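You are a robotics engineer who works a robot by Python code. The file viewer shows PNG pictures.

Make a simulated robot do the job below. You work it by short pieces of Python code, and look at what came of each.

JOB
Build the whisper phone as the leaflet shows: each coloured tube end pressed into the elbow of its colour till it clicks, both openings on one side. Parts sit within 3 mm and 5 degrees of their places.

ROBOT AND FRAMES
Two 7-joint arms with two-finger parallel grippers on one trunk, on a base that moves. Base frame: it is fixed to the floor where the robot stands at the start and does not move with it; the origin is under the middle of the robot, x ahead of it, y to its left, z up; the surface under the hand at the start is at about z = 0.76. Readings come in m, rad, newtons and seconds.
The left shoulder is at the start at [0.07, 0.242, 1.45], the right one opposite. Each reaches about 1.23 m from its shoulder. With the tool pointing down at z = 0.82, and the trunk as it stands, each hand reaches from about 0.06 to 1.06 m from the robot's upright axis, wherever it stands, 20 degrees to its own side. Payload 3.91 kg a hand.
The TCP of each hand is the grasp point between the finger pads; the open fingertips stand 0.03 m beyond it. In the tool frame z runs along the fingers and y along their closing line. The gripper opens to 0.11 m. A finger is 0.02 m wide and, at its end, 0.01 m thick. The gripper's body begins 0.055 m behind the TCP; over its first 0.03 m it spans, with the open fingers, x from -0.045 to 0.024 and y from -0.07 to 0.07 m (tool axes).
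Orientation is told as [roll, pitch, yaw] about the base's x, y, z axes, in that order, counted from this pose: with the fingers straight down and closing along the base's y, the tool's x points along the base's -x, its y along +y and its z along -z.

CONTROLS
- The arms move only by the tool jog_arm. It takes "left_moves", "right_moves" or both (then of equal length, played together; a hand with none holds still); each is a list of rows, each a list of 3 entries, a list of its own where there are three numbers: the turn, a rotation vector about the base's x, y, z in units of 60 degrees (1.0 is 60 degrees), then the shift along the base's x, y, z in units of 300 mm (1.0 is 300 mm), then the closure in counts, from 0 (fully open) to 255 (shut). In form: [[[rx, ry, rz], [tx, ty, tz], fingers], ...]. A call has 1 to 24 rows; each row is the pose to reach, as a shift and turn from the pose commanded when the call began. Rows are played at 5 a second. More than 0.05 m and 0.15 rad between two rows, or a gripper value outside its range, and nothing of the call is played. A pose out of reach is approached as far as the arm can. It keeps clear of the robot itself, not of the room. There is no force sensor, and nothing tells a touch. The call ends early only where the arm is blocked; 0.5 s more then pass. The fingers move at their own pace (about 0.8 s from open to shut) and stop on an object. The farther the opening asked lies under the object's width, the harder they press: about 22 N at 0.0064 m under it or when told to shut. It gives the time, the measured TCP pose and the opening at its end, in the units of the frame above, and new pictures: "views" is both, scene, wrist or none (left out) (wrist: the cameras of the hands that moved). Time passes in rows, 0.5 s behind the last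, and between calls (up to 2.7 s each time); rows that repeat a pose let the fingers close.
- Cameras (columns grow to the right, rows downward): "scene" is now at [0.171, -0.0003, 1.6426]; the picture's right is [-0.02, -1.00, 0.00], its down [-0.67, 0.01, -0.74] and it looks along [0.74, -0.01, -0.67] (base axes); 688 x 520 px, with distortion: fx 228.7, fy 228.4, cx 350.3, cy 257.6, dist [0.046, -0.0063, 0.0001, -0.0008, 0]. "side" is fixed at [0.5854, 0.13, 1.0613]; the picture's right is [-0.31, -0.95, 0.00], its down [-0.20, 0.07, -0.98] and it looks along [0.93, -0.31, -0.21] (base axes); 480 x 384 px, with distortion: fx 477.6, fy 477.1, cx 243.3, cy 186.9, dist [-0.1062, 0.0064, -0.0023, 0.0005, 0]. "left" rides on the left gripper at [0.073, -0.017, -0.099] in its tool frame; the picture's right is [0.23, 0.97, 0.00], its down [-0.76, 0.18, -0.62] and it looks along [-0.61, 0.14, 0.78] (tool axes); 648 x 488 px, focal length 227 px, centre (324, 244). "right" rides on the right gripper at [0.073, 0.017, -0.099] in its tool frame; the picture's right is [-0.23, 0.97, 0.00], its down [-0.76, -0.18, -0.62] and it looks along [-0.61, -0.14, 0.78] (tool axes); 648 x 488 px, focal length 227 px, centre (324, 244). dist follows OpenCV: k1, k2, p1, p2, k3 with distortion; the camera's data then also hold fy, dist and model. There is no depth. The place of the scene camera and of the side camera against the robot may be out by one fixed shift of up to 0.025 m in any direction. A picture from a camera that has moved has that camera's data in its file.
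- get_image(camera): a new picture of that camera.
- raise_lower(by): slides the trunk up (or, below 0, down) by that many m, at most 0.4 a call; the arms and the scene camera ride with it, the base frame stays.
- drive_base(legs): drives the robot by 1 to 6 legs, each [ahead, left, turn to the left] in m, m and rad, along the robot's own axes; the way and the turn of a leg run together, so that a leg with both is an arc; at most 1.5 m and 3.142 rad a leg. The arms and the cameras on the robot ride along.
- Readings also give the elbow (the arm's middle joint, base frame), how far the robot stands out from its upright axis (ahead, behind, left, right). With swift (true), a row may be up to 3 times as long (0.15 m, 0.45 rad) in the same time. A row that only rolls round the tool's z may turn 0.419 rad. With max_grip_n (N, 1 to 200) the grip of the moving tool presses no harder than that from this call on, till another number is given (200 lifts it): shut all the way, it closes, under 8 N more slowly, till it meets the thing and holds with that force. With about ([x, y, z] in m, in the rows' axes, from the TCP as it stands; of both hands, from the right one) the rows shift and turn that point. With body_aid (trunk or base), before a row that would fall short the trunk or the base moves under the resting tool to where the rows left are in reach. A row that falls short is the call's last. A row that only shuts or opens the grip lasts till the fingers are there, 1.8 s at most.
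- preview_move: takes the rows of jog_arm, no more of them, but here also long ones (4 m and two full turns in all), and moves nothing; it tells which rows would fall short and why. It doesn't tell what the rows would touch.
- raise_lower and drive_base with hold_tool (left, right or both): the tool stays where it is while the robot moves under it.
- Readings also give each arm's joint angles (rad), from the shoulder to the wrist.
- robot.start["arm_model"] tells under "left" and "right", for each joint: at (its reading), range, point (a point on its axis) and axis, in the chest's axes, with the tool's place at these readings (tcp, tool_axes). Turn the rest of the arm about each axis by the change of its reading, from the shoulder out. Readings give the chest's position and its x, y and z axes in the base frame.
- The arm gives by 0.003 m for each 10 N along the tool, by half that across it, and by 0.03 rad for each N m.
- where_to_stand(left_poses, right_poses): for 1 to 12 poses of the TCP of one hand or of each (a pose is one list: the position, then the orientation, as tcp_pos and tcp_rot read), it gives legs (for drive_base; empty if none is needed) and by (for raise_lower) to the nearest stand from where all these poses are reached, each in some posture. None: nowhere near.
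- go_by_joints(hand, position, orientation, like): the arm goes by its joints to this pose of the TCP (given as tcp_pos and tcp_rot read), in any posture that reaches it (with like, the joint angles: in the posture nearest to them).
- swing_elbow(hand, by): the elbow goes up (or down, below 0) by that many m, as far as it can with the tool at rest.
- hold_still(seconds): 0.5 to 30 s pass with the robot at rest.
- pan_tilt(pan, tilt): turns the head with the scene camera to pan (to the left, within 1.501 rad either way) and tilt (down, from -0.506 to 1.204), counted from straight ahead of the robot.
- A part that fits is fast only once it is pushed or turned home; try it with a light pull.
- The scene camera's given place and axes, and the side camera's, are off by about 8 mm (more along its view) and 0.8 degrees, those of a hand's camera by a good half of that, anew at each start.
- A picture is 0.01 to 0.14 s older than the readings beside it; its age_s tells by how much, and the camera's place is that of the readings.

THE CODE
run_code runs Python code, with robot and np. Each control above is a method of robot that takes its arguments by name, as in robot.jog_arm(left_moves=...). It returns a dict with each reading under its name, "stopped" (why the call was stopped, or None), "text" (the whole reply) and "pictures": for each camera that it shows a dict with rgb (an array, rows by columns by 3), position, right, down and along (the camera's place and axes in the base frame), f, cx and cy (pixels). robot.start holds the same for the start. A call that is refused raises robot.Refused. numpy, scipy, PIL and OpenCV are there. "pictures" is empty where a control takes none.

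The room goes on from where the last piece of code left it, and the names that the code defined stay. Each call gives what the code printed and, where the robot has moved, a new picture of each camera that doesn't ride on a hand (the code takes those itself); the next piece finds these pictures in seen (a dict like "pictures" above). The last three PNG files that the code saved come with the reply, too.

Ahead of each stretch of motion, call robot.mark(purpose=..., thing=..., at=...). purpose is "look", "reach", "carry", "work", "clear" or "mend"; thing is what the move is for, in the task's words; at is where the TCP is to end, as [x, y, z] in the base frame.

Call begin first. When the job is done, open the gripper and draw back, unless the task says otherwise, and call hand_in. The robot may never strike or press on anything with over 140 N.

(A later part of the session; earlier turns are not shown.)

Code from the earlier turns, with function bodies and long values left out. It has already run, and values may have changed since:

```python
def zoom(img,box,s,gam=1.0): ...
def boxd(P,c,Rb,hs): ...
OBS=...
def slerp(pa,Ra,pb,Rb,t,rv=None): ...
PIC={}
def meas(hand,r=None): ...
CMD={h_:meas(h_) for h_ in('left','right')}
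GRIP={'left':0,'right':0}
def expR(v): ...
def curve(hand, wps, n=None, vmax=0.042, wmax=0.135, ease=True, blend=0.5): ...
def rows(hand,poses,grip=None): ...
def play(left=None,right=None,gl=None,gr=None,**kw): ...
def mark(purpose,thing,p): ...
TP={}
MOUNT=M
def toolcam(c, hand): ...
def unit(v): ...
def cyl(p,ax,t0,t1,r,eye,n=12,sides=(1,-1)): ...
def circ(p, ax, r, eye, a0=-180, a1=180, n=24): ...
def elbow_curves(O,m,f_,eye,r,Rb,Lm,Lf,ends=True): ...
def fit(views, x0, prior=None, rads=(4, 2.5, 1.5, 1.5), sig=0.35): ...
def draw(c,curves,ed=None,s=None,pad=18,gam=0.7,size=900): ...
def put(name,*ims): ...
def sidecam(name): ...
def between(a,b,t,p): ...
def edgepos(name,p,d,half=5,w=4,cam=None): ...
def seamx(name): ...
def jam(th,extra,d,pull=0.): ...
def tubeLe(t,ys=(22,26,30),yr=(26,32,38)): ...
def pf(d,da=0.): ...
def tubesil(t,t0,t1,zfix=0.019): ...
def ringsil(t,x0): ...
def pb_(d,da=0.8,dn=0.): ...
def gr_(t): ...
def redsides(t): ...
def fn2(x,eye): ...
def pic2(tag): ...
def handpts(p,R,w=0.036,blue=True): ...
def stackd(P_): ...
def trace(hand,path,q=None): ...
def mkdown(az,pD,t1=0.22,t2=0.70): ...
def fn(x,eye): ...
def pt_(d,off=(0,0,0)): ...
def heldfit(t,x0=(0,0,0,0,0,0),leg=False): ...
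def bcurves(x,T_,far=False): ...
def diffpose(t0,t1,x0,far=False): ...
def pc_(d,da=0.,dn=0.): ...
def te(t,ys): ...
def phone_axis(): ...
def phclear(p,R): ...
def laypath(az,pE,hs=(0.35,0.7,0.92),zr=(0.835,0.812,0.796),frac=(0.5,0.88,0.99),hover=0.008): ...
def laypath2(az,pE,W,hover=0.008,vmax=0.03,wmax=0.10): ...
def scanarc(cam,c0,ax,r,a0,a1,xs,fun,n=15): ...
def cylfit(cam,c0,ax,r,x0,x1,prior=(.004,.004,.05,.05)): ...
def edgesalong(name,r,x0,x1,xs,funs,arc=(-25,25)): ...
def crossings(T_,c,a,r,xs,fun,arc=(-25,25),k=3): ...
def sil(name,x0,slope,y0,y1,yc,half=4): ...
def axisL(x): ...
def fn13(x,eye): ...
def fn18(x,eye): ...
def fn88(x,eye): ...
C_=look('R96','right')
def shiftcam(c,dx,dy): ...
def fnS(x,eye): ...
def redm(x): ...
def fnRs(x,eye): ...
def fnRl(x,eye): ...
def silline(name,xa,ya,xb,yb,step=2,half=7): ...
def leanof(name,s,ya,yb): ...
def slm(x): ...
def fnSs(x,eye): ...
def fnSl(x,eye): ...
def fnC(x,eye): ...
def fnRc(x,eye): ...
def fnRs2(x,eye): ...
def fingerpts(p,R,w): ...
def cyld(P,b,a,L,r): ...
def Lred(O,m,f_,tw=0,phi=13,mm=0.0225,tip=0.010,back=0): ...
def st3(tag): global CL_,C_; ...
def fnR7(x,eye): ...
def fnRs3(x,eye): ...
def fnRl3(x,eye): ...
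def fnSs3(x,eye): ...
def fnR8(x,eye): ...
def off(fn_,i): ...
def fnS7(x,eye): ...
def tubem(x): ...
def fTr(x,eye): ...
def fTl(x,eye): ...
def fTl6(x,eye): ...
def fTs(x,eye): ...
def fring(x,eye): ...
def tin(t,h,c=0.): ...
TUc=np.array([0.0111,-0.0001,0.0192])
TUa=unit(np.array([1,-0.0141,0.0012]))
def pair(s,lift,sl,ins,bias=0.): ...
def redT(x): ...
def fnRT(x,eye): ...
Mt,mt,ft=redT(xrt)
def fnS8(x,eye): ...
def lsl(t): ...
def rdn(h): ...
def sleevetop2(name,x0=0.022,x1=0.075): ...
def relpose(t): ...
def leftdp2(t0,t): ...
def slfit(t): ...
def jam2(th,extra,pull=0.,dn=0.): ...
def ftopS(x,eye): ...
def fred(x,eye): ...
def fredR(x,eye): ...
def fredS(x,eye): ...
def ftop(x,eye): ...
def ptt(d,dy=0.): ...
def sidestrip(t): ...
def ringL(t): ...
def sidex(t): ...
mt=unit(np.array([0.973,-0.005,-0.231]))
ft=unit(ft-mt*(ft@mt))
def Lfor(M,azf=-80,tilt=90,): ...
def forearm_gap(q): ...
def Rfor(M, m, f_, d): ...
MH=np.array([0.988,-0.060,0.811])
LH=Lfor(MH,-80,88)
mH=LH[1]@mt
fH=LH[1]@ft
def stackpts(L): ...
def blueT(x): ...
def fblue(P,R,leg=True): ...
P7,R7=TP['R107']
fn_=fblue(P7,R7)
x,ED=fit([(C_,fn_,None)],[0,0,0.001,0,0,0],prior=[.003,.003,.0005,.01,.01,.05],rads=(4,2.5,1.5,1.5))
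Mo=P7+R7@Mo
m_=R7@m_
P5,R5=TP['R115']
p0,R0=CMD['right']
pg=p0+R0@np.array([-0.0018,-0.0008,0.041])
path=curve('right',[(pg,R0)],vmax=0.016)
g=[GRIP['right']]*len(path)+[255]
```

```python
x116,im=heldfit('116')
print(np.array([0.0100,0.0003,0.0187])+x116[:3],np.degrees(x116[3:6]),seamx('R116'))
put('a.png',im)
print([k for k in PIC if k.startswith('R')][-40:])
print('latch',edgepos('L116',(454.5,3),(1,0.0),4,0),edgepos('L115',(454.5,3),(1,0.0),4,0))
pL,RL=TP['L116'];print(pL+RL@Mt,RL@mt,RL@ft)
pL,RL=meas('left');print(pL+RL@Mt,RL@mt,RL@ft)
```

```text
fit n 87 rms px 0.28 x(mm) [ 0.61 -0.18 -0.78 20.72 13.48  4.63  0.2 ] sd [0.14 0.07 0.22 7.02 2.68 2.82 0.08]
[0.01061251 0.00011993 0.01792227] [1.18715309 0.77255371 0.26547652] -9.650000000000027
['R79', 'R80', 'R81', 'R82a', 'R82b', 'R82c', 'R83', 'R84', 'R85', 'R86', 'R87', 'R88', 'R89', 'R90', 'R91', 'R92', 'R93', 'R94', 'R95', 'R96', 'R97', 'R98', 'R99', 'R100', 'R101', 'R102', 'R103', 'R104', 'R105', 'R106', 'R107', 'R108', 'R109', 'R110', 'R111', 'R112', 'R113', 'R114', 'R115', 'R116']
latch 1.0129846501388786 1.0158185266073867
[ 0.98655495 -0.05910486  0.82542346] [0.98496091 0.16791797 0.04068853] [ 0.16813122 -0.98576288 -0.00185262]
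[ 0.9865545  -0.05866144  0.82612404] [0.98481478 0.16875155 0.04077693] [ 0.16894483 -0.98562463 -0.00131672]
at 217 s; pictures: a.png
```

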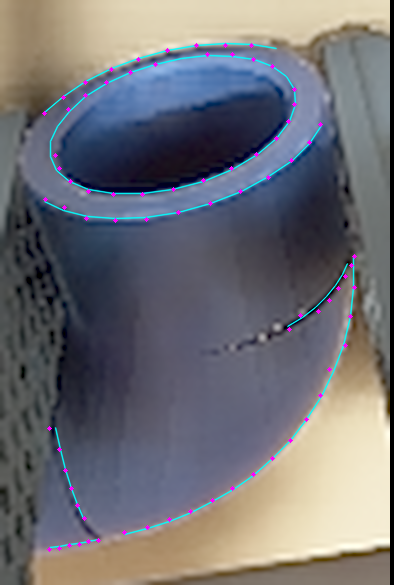

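```python
TUc_old,TUa_old=TUc.copy(),TUa.copy()
TUc=np.array([0.0106,0.0001,0.0178]);TUa=unit(np.array([1,0.001,-0.002]))
pL,RL=TP['L116'];Mn=pL+RL@Mt+(LH[0]-CMD['left'][0]);mn=RL@mt;fn_=unit(RL@ft-mn*(mn@(RL@ft)))
RA=Rfor(Mn,mn,fn_,0.030);print(RA,Mn,mn)
a0=CMD['right']
wps=[(a0[0]+[0,0.01,0.045],a0[1]),between(a0,RA,0.5,[1.078,-0.15,0.868]),(RA[0]+[0,-0.02,0.045],slerp(*a0,*RA,0.95)[1]),(RA[0]+[0,0,0.015],RA[1]),RA]
path=curve('right',wps,vmax=0.035,blend=0.4);print(len(path))
print(OBS.keys())
def segd(P,a,b):
    t=np.clip((P-a)@(b-a)/((b-a)@(b-a)),0,1);return np.linalg.norm(P-a-t[:,None]*(b-a),axis=1)
def cyld(P,a,ax,L,r):
    t=(P-a)@ax;rad=np.linalg.norm(P-a-t[:,None]*ax,axis=1)-r;ta=np.maximum(-t,t-L)
    return np.hypot(np.maximum(rad,0),np.maximum(ta,0))+np.minimum(np.maximum(rad,ta),0)
def bluepts(p,R):
    th=np.linspace(0,2*np.pi,16,endpoint=False);O=TUc-np.array([0.042,0,0]);P=[]
    for s in np.linspace(0.022,0.042,4): P+=[O+[s,0.018*np.cos(t),0.018*np.sin(t)] for t in th]
    for s in np.linspace(0.022,0.048,4): P+=[O+[0.018*np.cos(t),-s,0.018*np.sin(t)] for t in th]
    for a_ in np.linspace(0,np.pi/2,7):
        e=np.array([-np.sin(a_),np.cos(a_),0]);c=O+np.array([0.022,-0.022,0])+0.022*e
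        P+=[c+0.018*(np.cos(t)*e+np.sin(t)*np.array([0,0,1.])) for t in th]
    return p+np.array(P)@R.T
lp=curve('left',[LH],n=6);lp=lp+[lp[-1]]*(len(path)-6)
for (p,R),(pl,Rl) in zip(path,lp):
    P=np.r_[handpts(p,R,blue=False),bluepts(p,R),fingerpts(p,R,0.036)];M_=Mn+(pl-LH[0])
    dt=min(cyld(P,M_,mn,0.1,0.0135).min(),cyld(P,M_,mn,0.081,0.018).min())
    dl=np.linalg.norm(P[:,None]-handpts(pl,Rl,blue=False)[None],axis=2).min()
    print(np.round(p,3),'tube',round(dt*1e3),'left',round(dl*1e3),{k:round(float(boxd(P,*v).min()*1e3)) for k,v in OBS.items()},'zmin',round(P[:,2].min(),3))
trace('right',path)
print(robot.preview_move(right_moves=rows('right',path),left_moves=rows('left',lp))['text'])
```

```text
(array([ 1.10461203, -0.03910252,  0.83313526]), array([[-0.98471072, -0.1691161 ,  0.04176765],
       [-0.16888598,  0.98559447,  0.00900356],
       [-0.04268862,  0.00181193, -0.99908678]])) [ 0.98655495 -0.05910486  0.81042346] [0.98496091 0.16791797 0.04068853]
10
dict_keys(['leaf', 'strut', 'blend', 'wall', 'far', 'handle', 'table', 'strut2'])
[ 1.071 -0.254  0.811] tube 110 left 106 {'leaf': 59, 'strut': 131, 'blend': 109, 'wall': 176, 'far': 543, 'handle': 536, 'table': 11, 'strut2': 338} zmin 0.775
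[ 1.072 -0.239  0.835] tube 117 left 108 {'leaf': 37, 'strut': 132, 'blend': 125, 'wall': 191, 'far': 544, 'handle': 525, 'table': 35, 'strut2': 339} zmin 0.799
[ 1.074 -0.21   0.851] tube 110 left 106 {'leaf': 24, 'strut': 136, 'blend': 150, 'wall': 219, 'far': 546, 'handle': 511, 'table': 51, 'strut2': 342} zmin 0.815
[ 1.076 -0.182  0.859] tube 86 left 105 {'leaf': 32, 'strut': 146, 'blend': 172, 'wall': 248, 'far': 550, 'handle': 501, 'table': 59, 'strut2': 349} zmin 0.823
[ 1.08  -0.153  0.866] tube 60 left 108 {'leaf': 46, 'strut': 159, 'blend': 197, 'wall': 279, 'far': 553, 'handle': 493, 'table': 66, 'strut2': 357} zmin 0.83
[ 1.086 -0.123  0.871] tube 37 left 101 {'leaf': 42, 'strut': 161, 'blend': 225, 'wall': 312, 'far': 555, 'handle': 488, 'table': 71, 'strut2': 363} zmin 0.835
[ 1.095 -0.094  0.874] tube 22 left 89 {'leaf': 28, 'strut': 150, 'blend': 254, 'wall': 347, 'far': 551, 'handle': 482, 'table': 74, 'strut2': 354} zmin 0.838
[ 1.102 -0.062  0.868] tube 11 left 60 {'leaf': 19, 'strut': 145, 'blend': 281, 'wall': 377, 'far': 539, 'handle': 478, 'table': 67, 'strut2': 345} zmin 0.831
[ 1.105 -0.042  0.848] tube 10 left 42 {'leaf': 22, 'strut': 152, 'blend': 291, 'wall': 397, 'far': 533, 'handle': 474, 'table': 48, 'strut2': 344} zmin 0.812
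[ 1.105 -0.039  0.833] tube 11 left 30 {'leaf': 18, 'strut': 157, 'blend': 287, 'wall': 399, 'far': 533, 'handle': 473, 'table': 33, 'strut2': 346} zmin 0.797
[(79, 59, 'le'), (78, 43, 'le'), (77, 34, 'le'), (76, 39, 'le'), (75, 50, 'le'), (73, 51, 'le'), (71, 47, 'le'), (69, 54, 'le'), (67, 57, 'le'), (67, 53, 'le')] [ 0.54  0.75 -1.35  2.08  0.67 -1.44  0.52]
every row is in reach
at 217 s; pictures: scene, side
```

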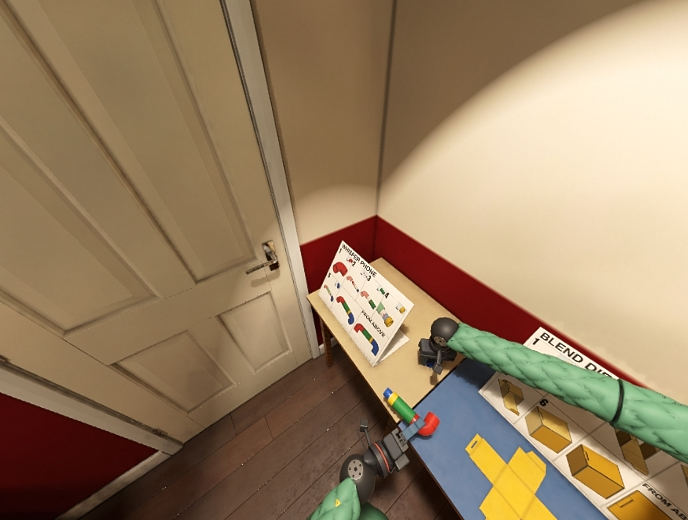

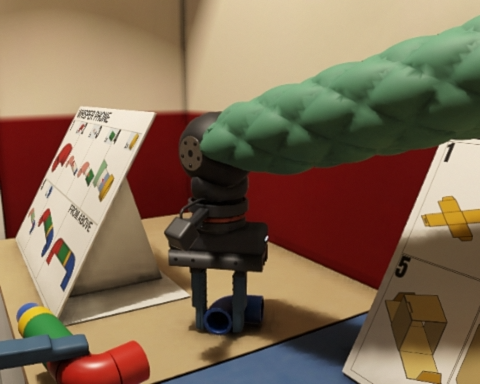

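```python
def handboxes(hand,w=0.036):
    s=1 if hand=='right' else -1
    return {'fing':([-.01,-w/2-.021,-.055],[.01,w/2+.021,.03]),'body':([-.045,-.07,-.085],[.024,.07,-.055]),'cam':([.05,min(-.005*s,.04*s),-.125],[.095,max(-.005*s,.04*s),-.08]),'wrist':([-.05,-.05,-.2],[.05,.05,-.085])}
def handgap(PL,PR,wl=0.036):
    out={}
    for kl,(lo,hi) in handboxes('left',wl).items():
        G=np.stack(np.meshgrid(*[np.linspace(a,b,12) for a,b in zip(lo,hi)]),-1).reshape(-1,3);P=PL[0]+G@PL[1].T
        for kr,(l2,h2) in handboxes('right').items():
            l2,h2=np.array(l2),np.array(h2);out[kl+'-'+kr]=round(float(boxd(P,PR[0]+PR[1]@(l2+h2)/2,PR[1],(h2-l2)/2).min()*1e3))
    return dict(sorted(out.items(),key=lambda kv:kv[1])[:5])
for d in(0.03,0,-0.004): print(d,handgap(LH,Rfor(Mn,mn,fn_,d)))
```

```text
0.03 {'body-cam': 33, 'cam-fing': 37, 'wrist-body': 50, 'body-wrist': 59, 'fing-cam': 61}
0 {'wrist-body': 28, 'body-cam': 33, 'cam-fing': 34, 'body-wrist': 37, 'body-body': 43}
-0.004 {'wrist-body': 26, 'body-cam': 33, 'cam-fing': 34, 'body-wrist': 35, 'body-body': 39}
at 217 s; pictures: none, as the robot has not moved
```

```python
path=curve('right',wps,vmax=0.028,blend=0.4)
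# ease the last approach
path=path[:-1]+[slerp(*path[-2],*path[-1],0.7),path[-1]]
lp=curve('left',[LH],n=6);lp=lp+[lp[-1]]*(len(path)-6)
mark('carry','blue elbow',RA[0])
play(left=lp,right=path)
st3('117')
print('latch',edgepos('L117',(454.5,3),(1,0.0),4,0))
put('a.png',zoom(PIC['R117']['rgb'],(120,0,520,320),3,0.7))
put('b.png',zoom(PIC['D117']['rgb'],(0,200,200,384),5,0.8),zoom(PIC['L117']['rgb'],(200,0,520,300),3,0.7))
relpose('117');
```

```text
t 219.8 stopped: None stand [ 0.783  0.313 -0.597  1.449]
  left [ 0.9665 -0.0466  0.8107] err [-2.5 -1.1 -0.7] [ 0.13 -0.32 -0.22] w 0.0355 q [-0.435  0.08  -0.63   1.791 -1.463  0.41  -0.382] sw -23 clr 0.032 table
  right [ 1.1038 -0.0388  0.8326] err [-0.9  0.3 -0.5] [-0.14  0.19 -0.35] w 0.0351 q [ 0.545  0.754 -1.347  2.093  0.668 -1.452  0.531] sw 67 clr 0.057 leaf
["left joints allow a turn about the tool's z of: [0.0, -5.76]", "right joints allow a turn about the tool's z of: [3.491, -4.189]"]
latch 1.0312385205445873
117 mouth [ 0.9859 -0.0607  0.8102] m [0.985 0.169 0.04 ] tube end-mouth mm [9.1 4.4 0.5] tube axis [0.986 0.162 0.038]
at 220 s; pictures: scene, side, a.png, b.png
```

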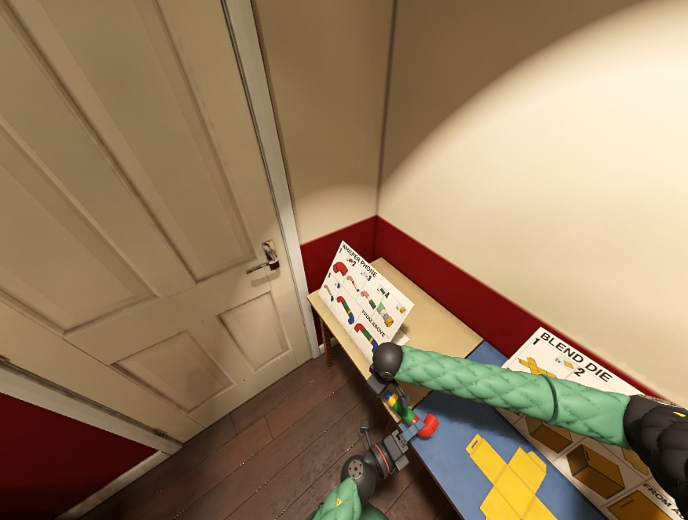

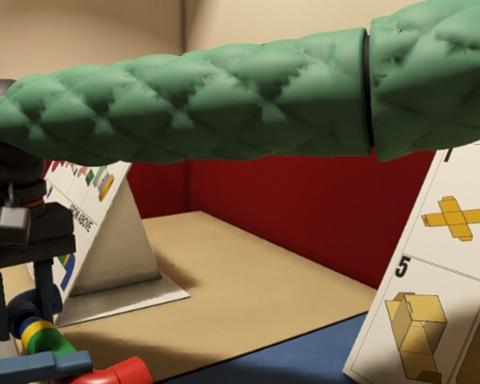

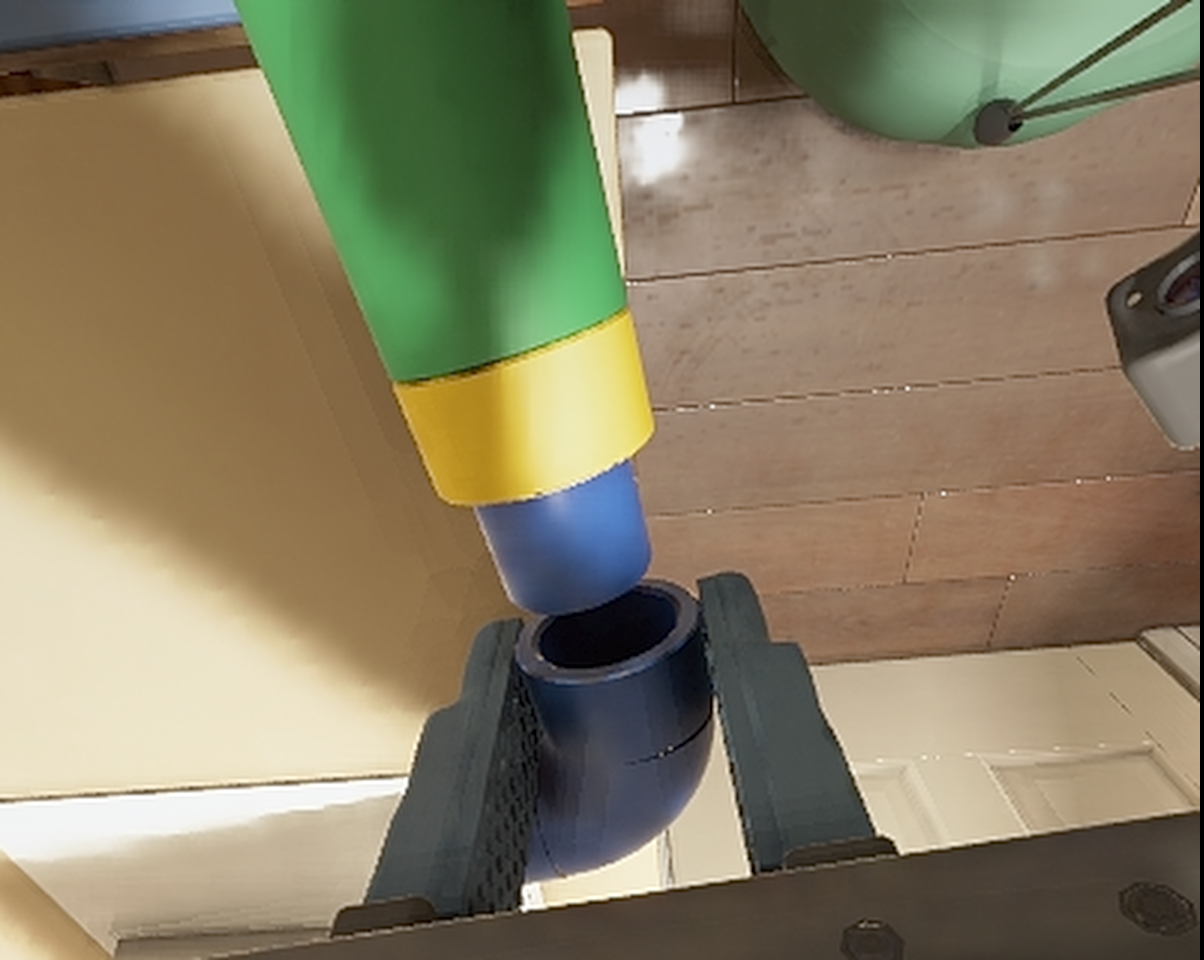

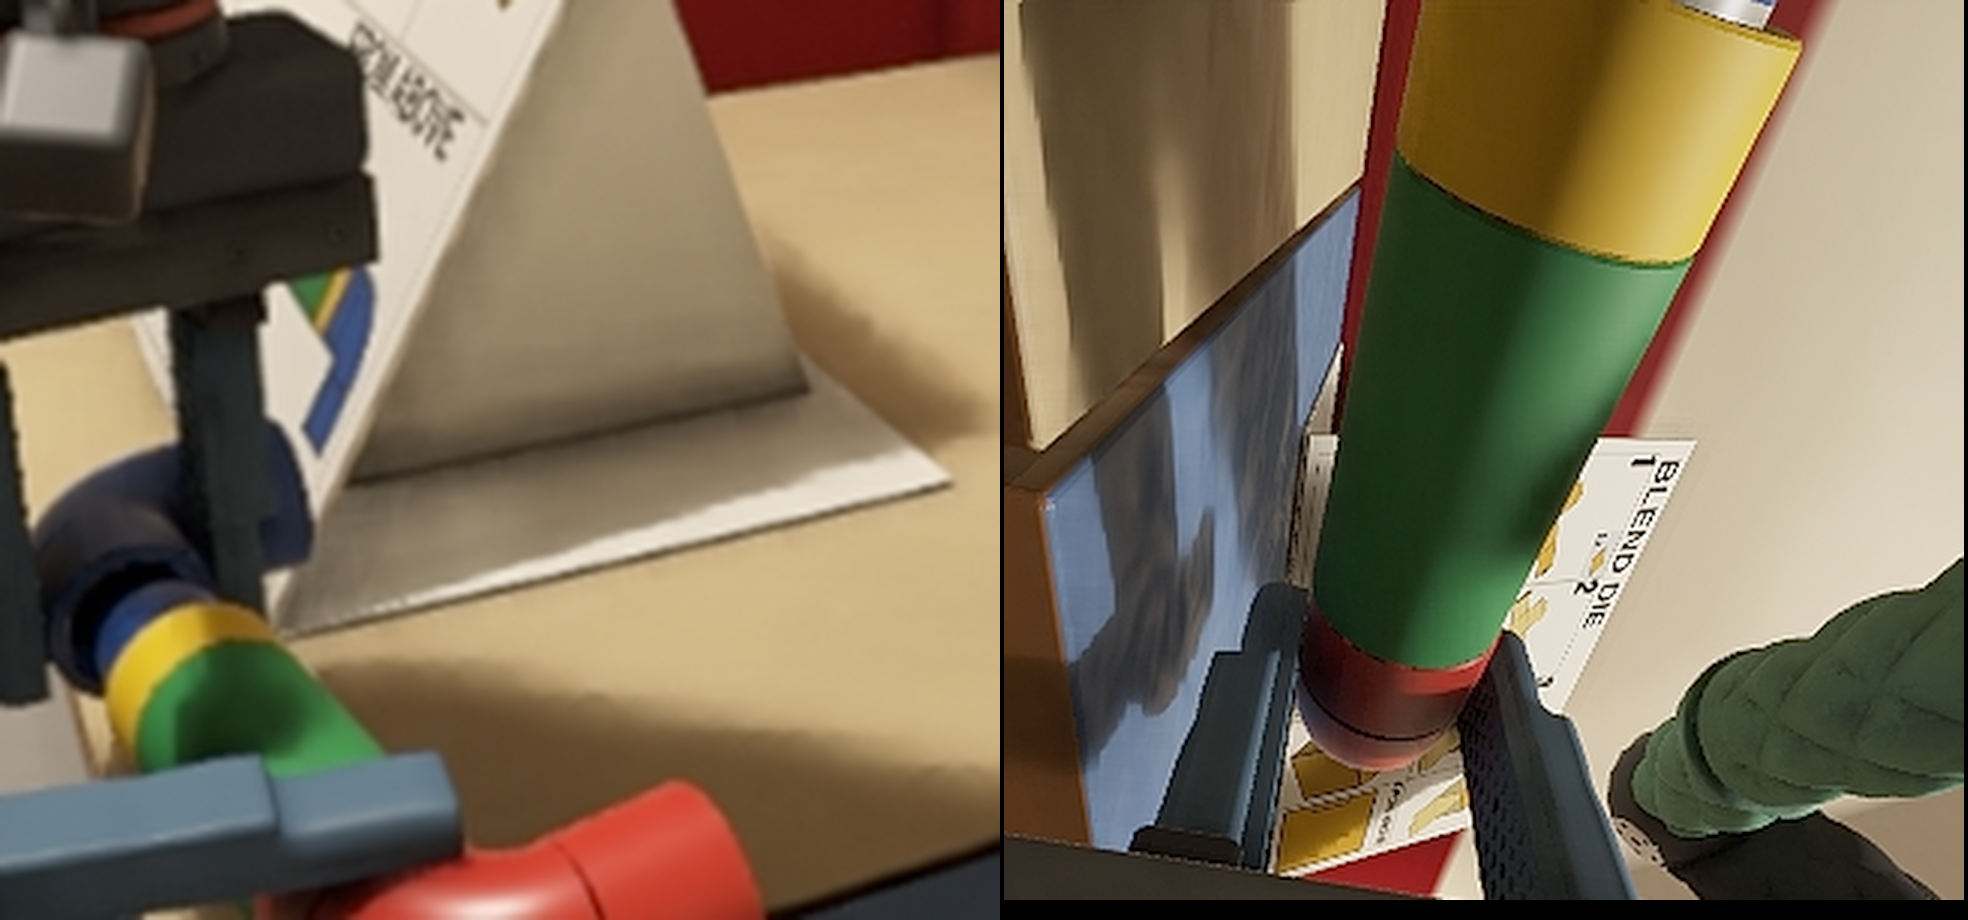

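```python
def tubeR(t,x0=None,show=True,d0=0.010):
    T_=toolcam(PIC['R'+t],'right')
    # x: tube end pos offset(3) rel. blue mouth, yaw, pitch, ring end offset, sleeve z off, sleeve y off, dr
    def fn(x,eye):
        E=TUc+x[:3];a=unit(np.array([1,x[3],x[4]]));Rg=E+(0.021+x[5])*a+np.array([0,x[7],x[6]])
        out=cyl(E,a,0.003,0.014,0.0135+x[8],eye,10)+circ(E+0.0003*a,a,0.0135+x[8],eye,-70,70,14)
        out+=cyl(Rg,a,0.002,0.015,0.018+x[8],eye,8)+cyl(Rg,a,0.020,0.060,0.018+x[8],eye,24)
        out+=circ(Rg+0.0002*a,a,0.018+x[8],eye,-60,60,14)+circ(Rg+0.017*a,a,0.018+x[8],eye,-60,60,14)
        return out
    x,ED=fit([(T_,fn,None)],x0 if x0 is not None else [d0,-0.0025,0,0,0,0,0.0004,0,0],prior=[.003,.003,.003,.03,.03,.001,.0003,.0003,.00005],rads=(5,3,2,1.5,1.2))
    return x,draw(T_,fn(x,T_['position']),ED[0],s=4,pad=8,gam=0.6)
xt,im=tubeR('117')
pL,RL=TP['L117'];pR,RR=TP['R117'];M=pL+RL@Mt;m=RL@mt
print('kinematic tube end in right tool rel. mouth',np.round((RR.T@(M+0.1*m-pR)-TUc)*1e3,2),'dir',np.round(-RR.T@m,4),'f',np.round(RR.T@RL@ft,4))
put('a.png',im)
```

```text
fit n 124 rms px 0.23 x(mm) [ 11.38  -2.06  -1.56 -20.25   1.95   0.17   0.11   0.14  -0.05] sd [0.19 0.07 0.36 1.63 4.67 0.17 0.24 0.08 0.04]
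kinematic tube end in right tool rel. mouth [ 9.73 -2.14 -0.1 ] dir [ 1.0e+00 -5.8e-03  5.0e-04] f [-5.8e-03 -1.0e+00 -6.0e-04]
at 220 s; pictures: a.png
```

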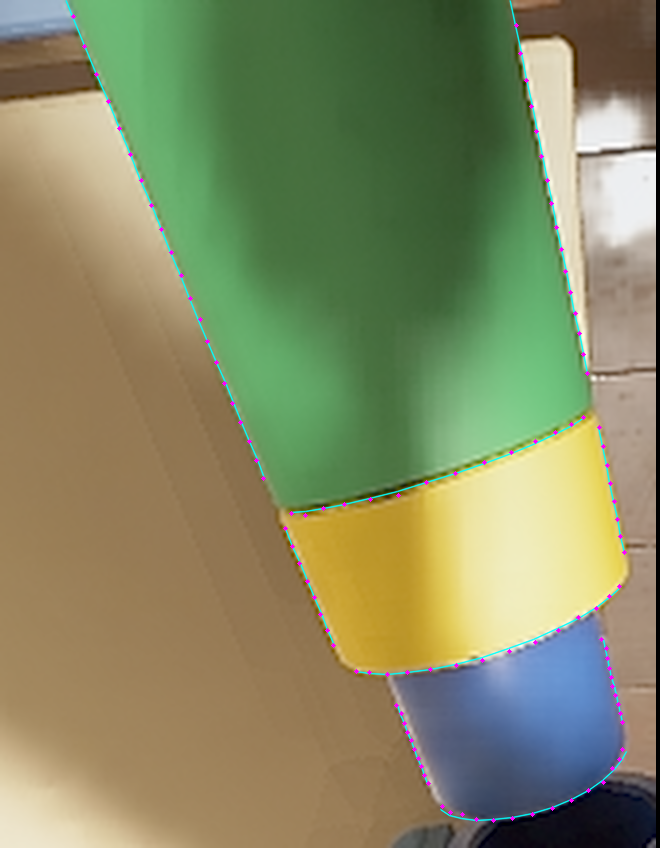

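```python
def tubeL(t,x0=None):
    T_=toolcam(PIC['L'+t],'left');e2=unit(ft-mt*(mt@ft));e3=np.cross(mt,e2)
    def fn(x,eye):
        a=unit(mt+x[2]*e2+x[3]*e3);B=Mt+x[0]*e2+x[1]*e3
        out=cyl(B,a,0.008,0.058,0.018,eye,24)+cyl(B,a,0.064,0.074,0.018,eye,8)
        out+=circ(B+(0.062+x[4])*a,a,0.018,eye,-65,65,16)+circ(B+(0.0+x[5])*a,a,0.018,eye,-50,50,12)
        return out
    x,ED=fit([(T_,fn,None)],x0 if x0 is not None else [0,0,0,0,0,0],prior=[.003,.003,.03,.03,.002,.002],rads=(4,3,2,1.5,1.2))
    return x,draw(T_,fn(x,T_['position']),ED[0],s=4,pad=8,gam=0.6),e2,e3
xl,iml,e2_,e3_=tubeL('117')
print('e2',RL@e2_,'e3',RL@e3_)
aL=unit(mt+xl[2]*e2_+xl[3]*e3_);BL=Mt+xl[0]*e2_+xl[1]*e3_
print('sleeve axis at tube end, in right tool',np.round((RR.T@(pL+RL@(BL+0.1*aL)-pR)-TUc)*1e3,2),np.round(-RR.T@RL@aL,4))
for t in('116','115','114'): tubeL(t)
put('a.png',iml)
D=shiftcam(sidecam('D117'),0.00673,0.00439)
Mb=pR+RR@TUc;ab=RR@TUa;fb=RR@np.array([0,-1.,0]);E=pR+RR@(TUc+xt[:3]);at=RR@unit(np.array([1,xt[3],xt[4]]))
cs=circ(Mb,ab,0.018,D['position'])+circ(Mb,ab,0.0142,D['position'])+elbow_curves(Mb-0.042*ab,ab,fb,D['position'],0.018,0.022,0.042,0.048)+circ(E,at,0.0135,D['position'],-90,90)+circ(E+0.021*at,at,0.018,D['position'],-90,90)+circ(E+0.038*at,at,0.018,D['position'],-90,90)+cyl(E,at,0.021,0.08,0.018,D['position'])
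put('b.png',draw(D,cs,s=9,pad=8,gam=0.5),draw(D,[np.array([c[0],c[0]]) for c in cs]+[c[len(c)//2:len(c)//2+1] for c in cs],s=9,pad=8,gam=0.5))
```

```text
fit n 96 rms px 0.26 x(mm) [  1.41   0.61 -17.79  -7.45   0.02  -0.3 ] sd [0.23 0.06 4.46 1.17 0.1  0.21]
e2 [ 1.69031314e-01 -9.85610424e-01 -7.11467099e-04] e3 [ 0.03957945  0.00750911 -0.99918821]
sleeve axis at tube end, in right tool [ 9.75 -1.76 -0.23] [ 0.9997 -0.0236  0.0079]
fit n 96 rms px 0.23 x(mm) [  1.4    0.6  -20.62  -6.41   0.14  -0.17] sd [0.22 0.06 4.25 1.1  0.09 0.21]
fit n 96 rms px 0.23 x(mm) [  1.37   0.58 -18.73  -6.33   0.08  -0.24] sd [0.23 0.06 4.32 1.12 0.1  0.21]
fit n 95 rms px 0.24 x(mm) [  1.92  -0.15 -24.65  -5.44   0.19  -0.5 ] sd [0.23 0.06 4.3  1.09 0.09 0.21]
at 220 s; pictures: a.png, b.png
```

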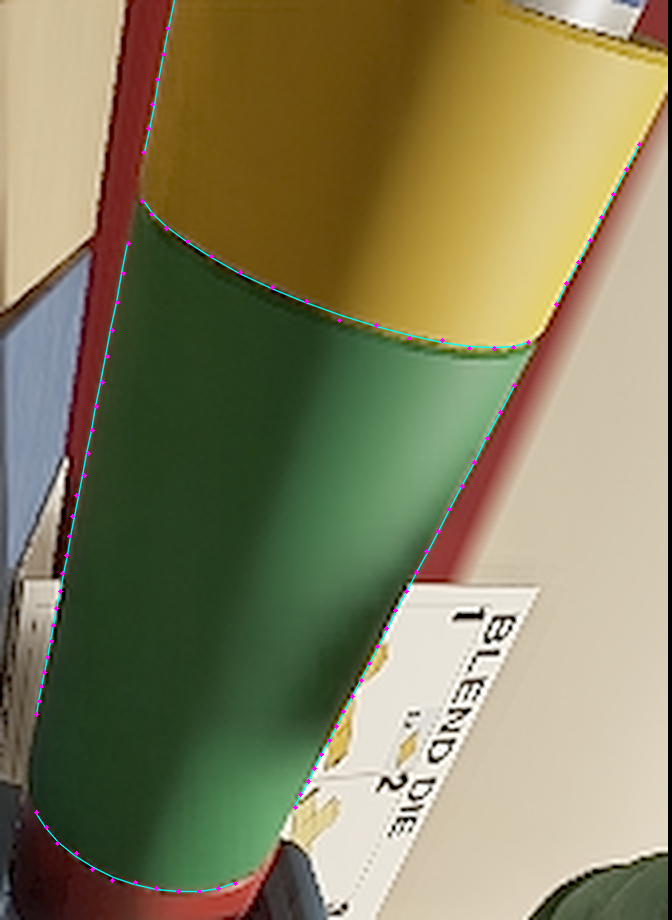

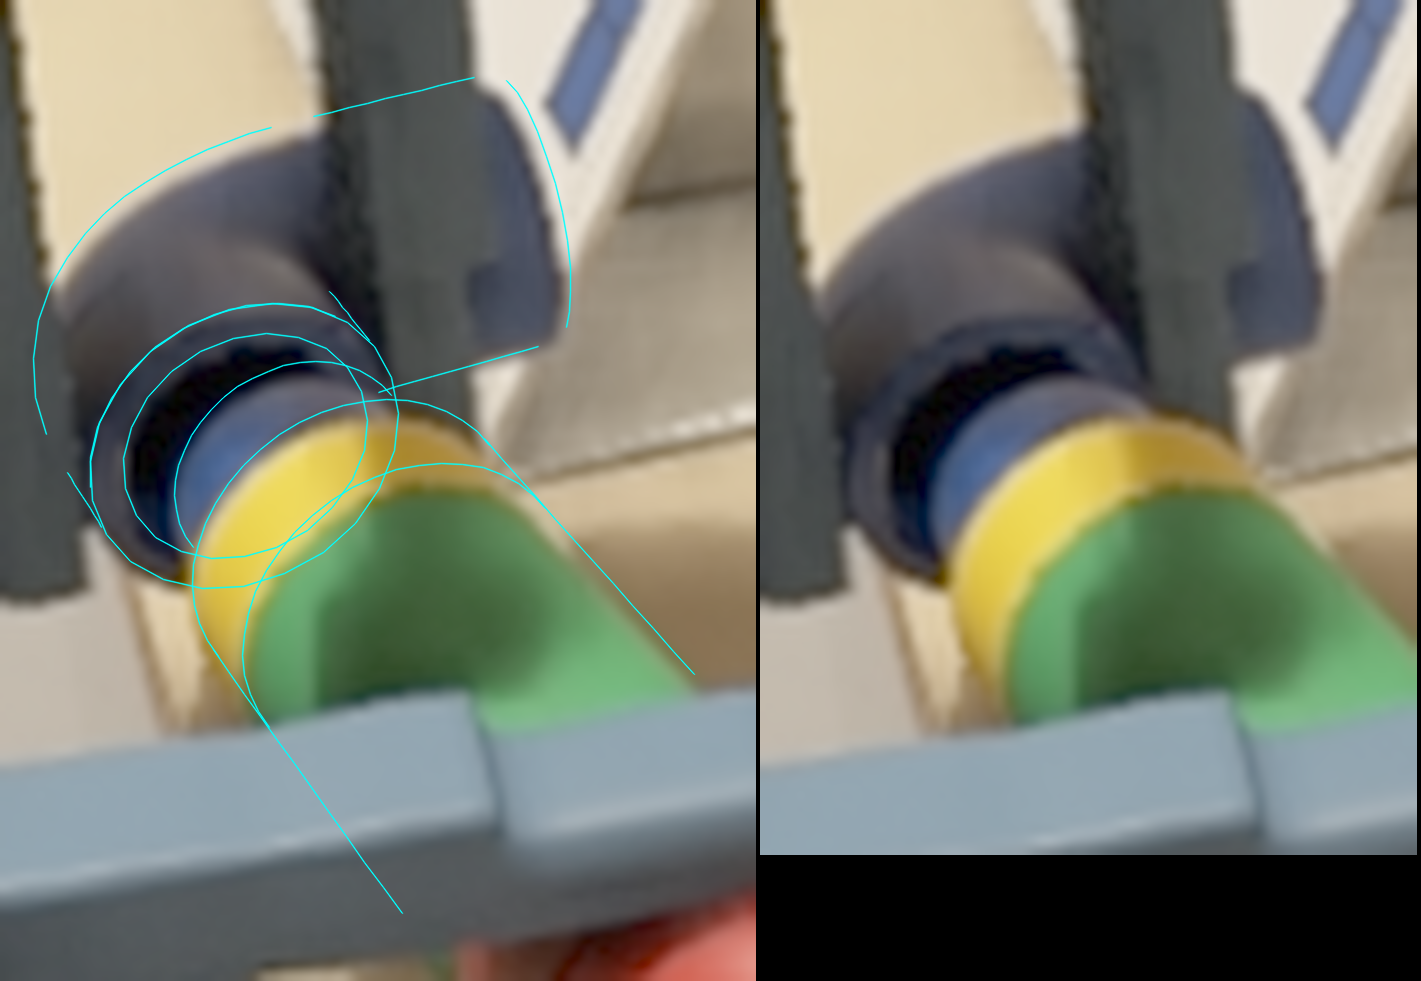

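```python
def sidefit(t,xt,xb=None,tube=True):
    pR,RR=TP['R'+t];D=shiftcam(sidecam('D'+t),0.00673,0.00439);cam=MOUNT['right'][0]
    def fn(x,eye):
        sh=x[0]*D['right']+x[1]*D['down'];Mb=pR+RR@TUc+sh;ab=RR@TUa;fb=RR@unit(np.array([0,-1.,x[4]]));O=Mb-0.042*ab
        E0=TUc+xt[:3];E0=E0+x[2]*unit(E0-cam)+np.array([0,x[3],0]);E=pR+RR@E0+sh;at=RR@unit(np.array([1,xt[3],0.006]));Rg=E+(0.021+xt[5])*at+RR@np.array([0,xt[7],xt[6]])
        S=elbow_curves(O,ab,fb,eye,0.018,0.022,0.042,0.048)
        v=eye-Mb;e1=unit(v-ab*(v@ab))
        out=[S[0][5:15]]+circ(Mb,ab,0.0142,eye,-60,75,16)+circ(Mb,ab,0.018,eye,-50,70,14)
        if tube: out+=circ(E,at,0.0135,eye,-60,75,14)
        out+=circ(Rg,at,0.018,eye,-70,80,20)+circ(Rg+0.017*at,at,0.018,eye,-70,80,20)
        return out
    x,ED=fit([(D,fn,None)],[0.0005,0.002,0,0,0],prior=[.003,.003,.003,.001,.01],rads=(2,1.5,1.2,1.0))
    return x,draw(D,fn(x,D['position']),ED[0],s=12,pad=8,gam=0.45)
xs,im=sidefit('117',xt);put('a.png',im)
# same right-camera fit on earlier pictures with blue on the tube, to learn its bias
def ringR(t,x0):
    T_=toolcam(PIC['R'+t],'right')
    def fn(x,eye):
        a=unit(np.array([1,x[3],x[4]]));Rg=TUc_old+x[:3]
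        out=cyl(Rg,a,0.002,0.015,0.018,eye,8)+cyl(Rg,a,0.020,0.070,0.018,eye,24)+circ(Rg+0.017*a,a,0.018,eye,-60,60,14)
        return out
    x,ED=fit([(T_,fn,None)],x0,prior=[.003,.003,.003,.03,.03],rads=(4,3,2,1.5,1.2))
    return x,draw(T_,fn(x,T_['position']),ED[0],s=2,pad=8,gam=0.6)
put('b.png',*[zoom(PIC['R%d'%k]['rgb'],(150,0,480,300),0.7,0.7) for k in range(84,92)])
put('c.png',*[zoom(PIC['R%d'%k]['rgb'],(150,0,480,300),0.7,0.7) for k in range(107,115)])
```

```text
fit n 97 rms px 0.23 x(mm) [ 0.21  1.22  0.89  0.52 14.83] sd [0.12 0.11 0.2  0.14 9.14]
at 220 s; pictures: a.png, b.png, c.png
```

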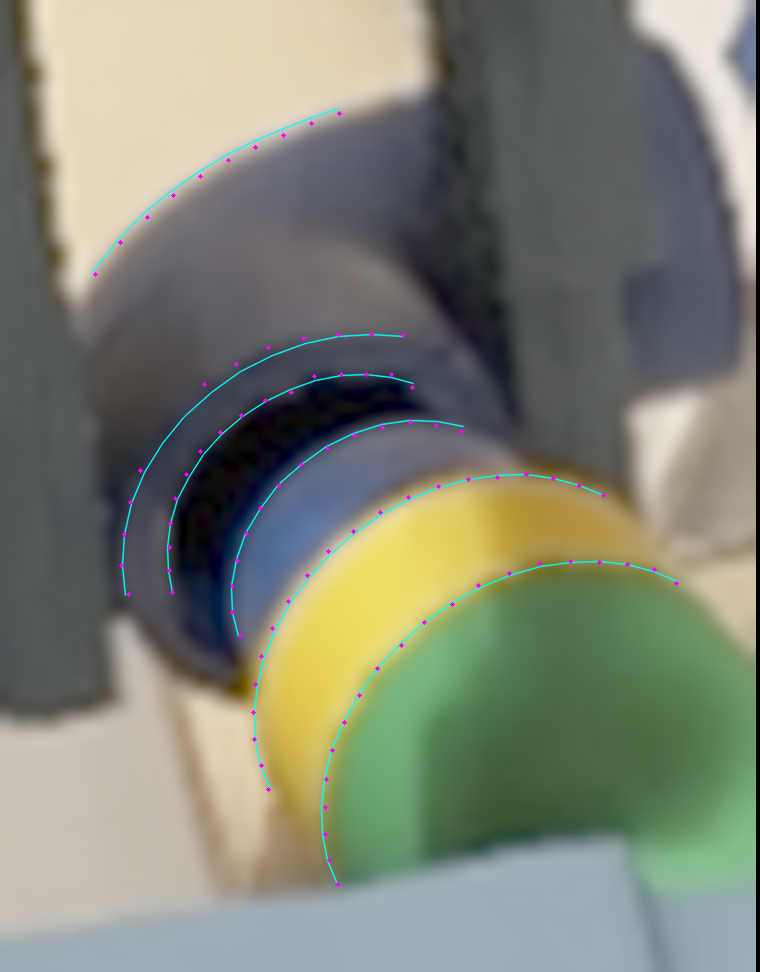

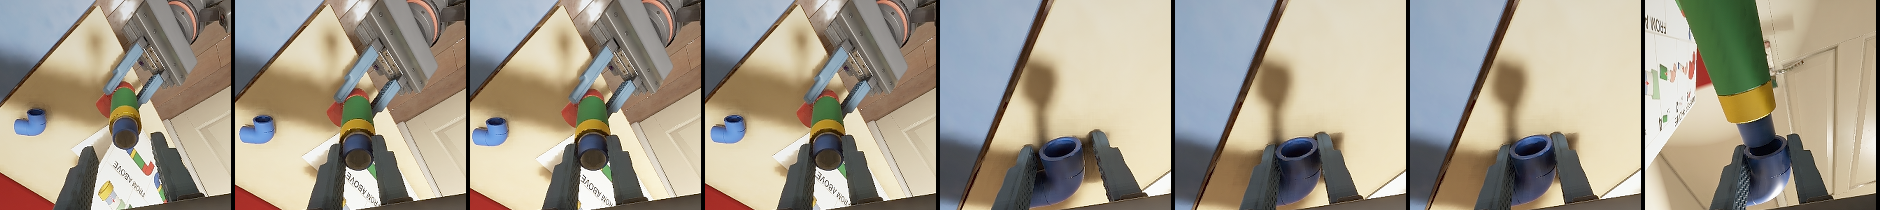

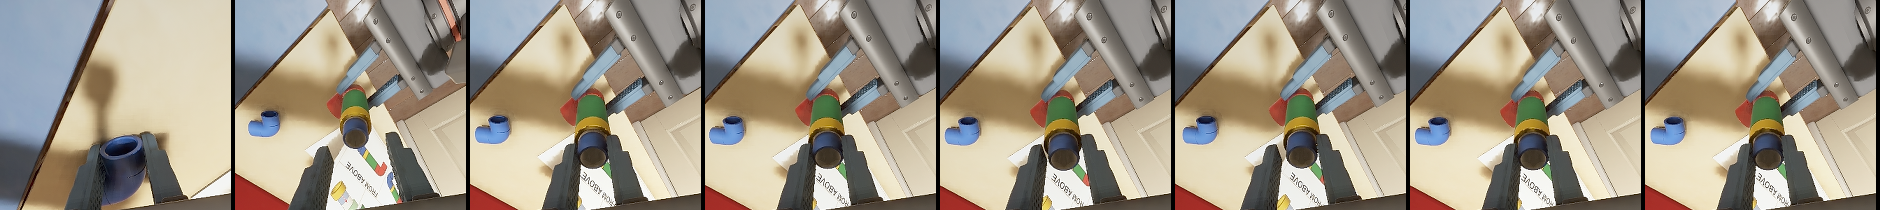

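```python
ims=[]
for k in range(92,104):
    try:
        print(k,round(sleevetop2('R%d'%k),2),round(seamx('R%d'%k),2),end=' ')
        x_,im=ringR(str(k),[sleevetop2('R%d'%k)*1e-3-0.0281,0,0,-0.01,0]);ims.append(im)
    except Exception as e: print(k,e)
x_,im=ringR('117',[0.032,-0.002,-0.001,-0.02,0]);print(TUc_old+x_[:3])
put('a.png',*ims[:8])
for t in('89','90'): x_,im=heldfit(t);print(t,np.array([0.0100,0.0003,0.0187])+x_[:3])
x_,im=heldfit('116');print(np.array([0.0100,0.0003,0.0187])+x_[:3],seamx('R116'),seamx('R117'),seamx('R90'))
```

```text
92 53.75 -9.2 fit n 70 rms px 0.19 x(mm) [ 25.08  -0.99  -1.44 -17.11   6.63] sd [0.09 0.06 0.25 1.74 6.66]
93 37.6 -9.25 fit n 81 rms px 0.28 x(mm) [10.83  0.47 -2.   -8.83 -3.97] sd [0.09 0.07 0.28 1.47 6.12]
94 37.6 -9.25 fit n 81 rms px 0.28 x(mm) [10.83  0.46 -1.99 -8.79 -4.16] sd [0.09 0.07 0.28 1.47 6.11]
95 28.65 -9.25 fit n 83 rms px 0.23 x(mm) [ 0.75 -0.27 -0.68 -7.01 -7.76] sd [0.11 0.06 0.29 1.35 6.36]
96 73.85 -9.25 fit n 21 rms px 0.42 x(mm) [ 46.81   1.44   1.22 -55.1  -31.29] sd [ 0.29  0.08  0.69  6.04 23.57]
97 74.95 -9.25 fit n 18 rms px 0.26 x(mm) [ 47.18   1.02  -2.46 -16.14   1.71] sd [ 0.27  0.07  0.5   6.49 21.11]
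98 74.6 -9.3 fit n 19 rms px 0.26 x(mm) [47.5   1.   -4.12 -1.03 -8.59] sd [ 0.32  0.1   0.78 10.69 21.1 ]
99 74.4 -9.25 fit n 22 rms px 0.36 x(mm) [ 46.77   1.26  -0.98 -56.86 -34.94] sd [ 0.3   0.09  0.59  6.83 22.39]
100 36.8 -9.25 fit n 51 rms px 0.43 x(mm) [ 10.52   1.11   0.85 -34.73 -26.73] sd [ 0.15  0.12  0.58  2.26 10.64]
101 68.2 -9.3 fit n 53 rms px 0.25 x(mm) [ 39.88   0.23  -1.33 -24.55  -0.77] sd [0.13 0.08 0.28 2.66 9.01]
102 47.5 -9.3 fit n 76 rms px 0.26 x(mm) [ 19.17   0.29  -1.42 -12.31   8.53] sd [0.09 0.06 0.27 1.57 6.54]
103 32.0 -9.35 fit n 83 rms px 0.25 x(mm) [  4.07   0.34  -1.5  -13.16  10.81] sd [0.1  0.06 0.29 1.33 6.24]
fit n 65 rms px 0.2 x(mm) [ 31.85  -2.11  -2.9  -23.05  15.12] sd [0.11 0.06 0.24 1.97 7.25]
[ 0.04294966 -0.00221217  0.01630181]
fit n 86 rms px 0.39 x(mm) [-0.66  0.13 -0.23 22.43 17.02 23.17  0.98] sd [0.19 0.08 0.28 7.19 3.56 3.18 0.11]
89 [0.00933878 0.00042821 0.01846953]
fit n 88 rms px 0.27 x(mm) [ 0.26 -0.38  0.08 16.97 11.54 -9.82  0.21] sd [0.14 0.07 0.22 7.03 2.65 2.8  0.09]
90 [ 1.02610564e-02 -8.30205750e-05  1.87765640e-02]
fit n 87 rms px 0.28 x(mm) [ 0.61 -0.18 -0.78 20.72 13.48  4.63  0.2 ] sd [0.14 0.07 0.22 7.02 2.68 2.82 0.08]
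[0.01061251 0.00011993 0.01792227] -9.650000000000027 -9.550000000000027 -9.150000000000029
at 220 s; pictures: none, as the robot has not moved
```

```python
def rrel(dx,dy=0,dz=0,yaw=0,pitch=0,tw=0):
    # move the blue mouth by (dx,dy,dz) in the right tool frame, turning its axis by yaw (toward +y) and pitch (toward +z)
    p,R=CMD['right'];Q=expR(np.array([tw,-pitch,yaw]));return p+R@(TUc+np.array([dx,dy,dz])-Q@TUc),R@Q
tg=rrel(0.0088,-0.0020+0.00004,-0.0008,-0.022,0.007)
mark('carry','blue elbow',tg[0])
play(right=curve('right',[tg],n=3))
st3('118')
print('latch',edgepos('L118',(454.5,3),(1,0.0),4,0))
def kin(t):
    pL,RL=TP['L'+t];pR,RR=TP['R'+t];E=RR.T@(pL+RL@(BL+0.1*aL)-pR)-TUc;a=-RR.T@RL@aL
    print('kin tube end',np.round(E*1e3-[0,0,0.4],2),'dir',np.round(a,4),'f',np.round(RR.T@RL@ft,4))
kin('117');kin('118')
xt8,im=tubeR('118',[0.0026,0,-0.0008,0,0,0,0.0001,0,0]);x_,_=ringR('118',[0.023,0,-0.002,0,0]);print(TUc_old+x_[:3])
xs,im2=sidefit('118',xt8)
put('a.png',im,im2);put('b.png',zoom(PIC['R118']['rgb'],(260,130,380,250),8,0.6))
```

```text
t 220.7 stopped: None stand [ 0.783  0.313 -0.597  1.449]
  left [ 0.9666 -0.0464  0.8108] err [-2.4 -0.9 -0.6] [ 0.13 -0.32 -0.27] w 0.0355 q [-0.435  0.08  -0.628  1.791 -1.463  0.41  -0.382] sw -23 clr 0.032 table
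  right [ 1.095  -0.0399  0.8327] err [-1.1  2.4 -0.9] [-0.06  0.09 -0.17] w 0.0351 q [ 0.539  0.771 -1.353  2.107  0.658 -1.44   0.511] sw 68 clr 0.062 leaf
["right joints allow a turn about the tool's z of: [3.491, -4.189]"]
latch 1.0314594351980002
kin tube end [ 9.75 -1.76 -0.63] dir [ 0.9997 -0.0236  0.0079] f [-5.8e-03 -1.0e+00 -6.0e-04]
kin tube end [ 1.64 -2.03  0.29] dir [ 1.0e+00  2.1e-03 -7.0e-04] f [ 1.990e-02 -9.998e-01 -3.000e-04]
fit n 130 rms px 0.26 x(mm) [-0.16 -0.73 -1.42  3.27 -1.46  3.56  0.14  0.06 -0.03] sd [0.23 0.08 0.37 1.38 4.33 0.21 0.25 0.08 0.04]
fit n 71 rms px 0.2 x(mm) [23.89 -0.41 -2.57  3.68 -2.43] sd [0.1  0.06 0.25 1.83 6.97]
[ 0.03499376 -0.00051251  0.01663086]
fit n 94 rms px 0.33 x(mm) [ 0.49  2.8  -1.5  -0.5   4.96] sd [0.17 0.16 0.28 0.19 8.74]
at 221 s; pictures: scene, side, a.png, b.png
```

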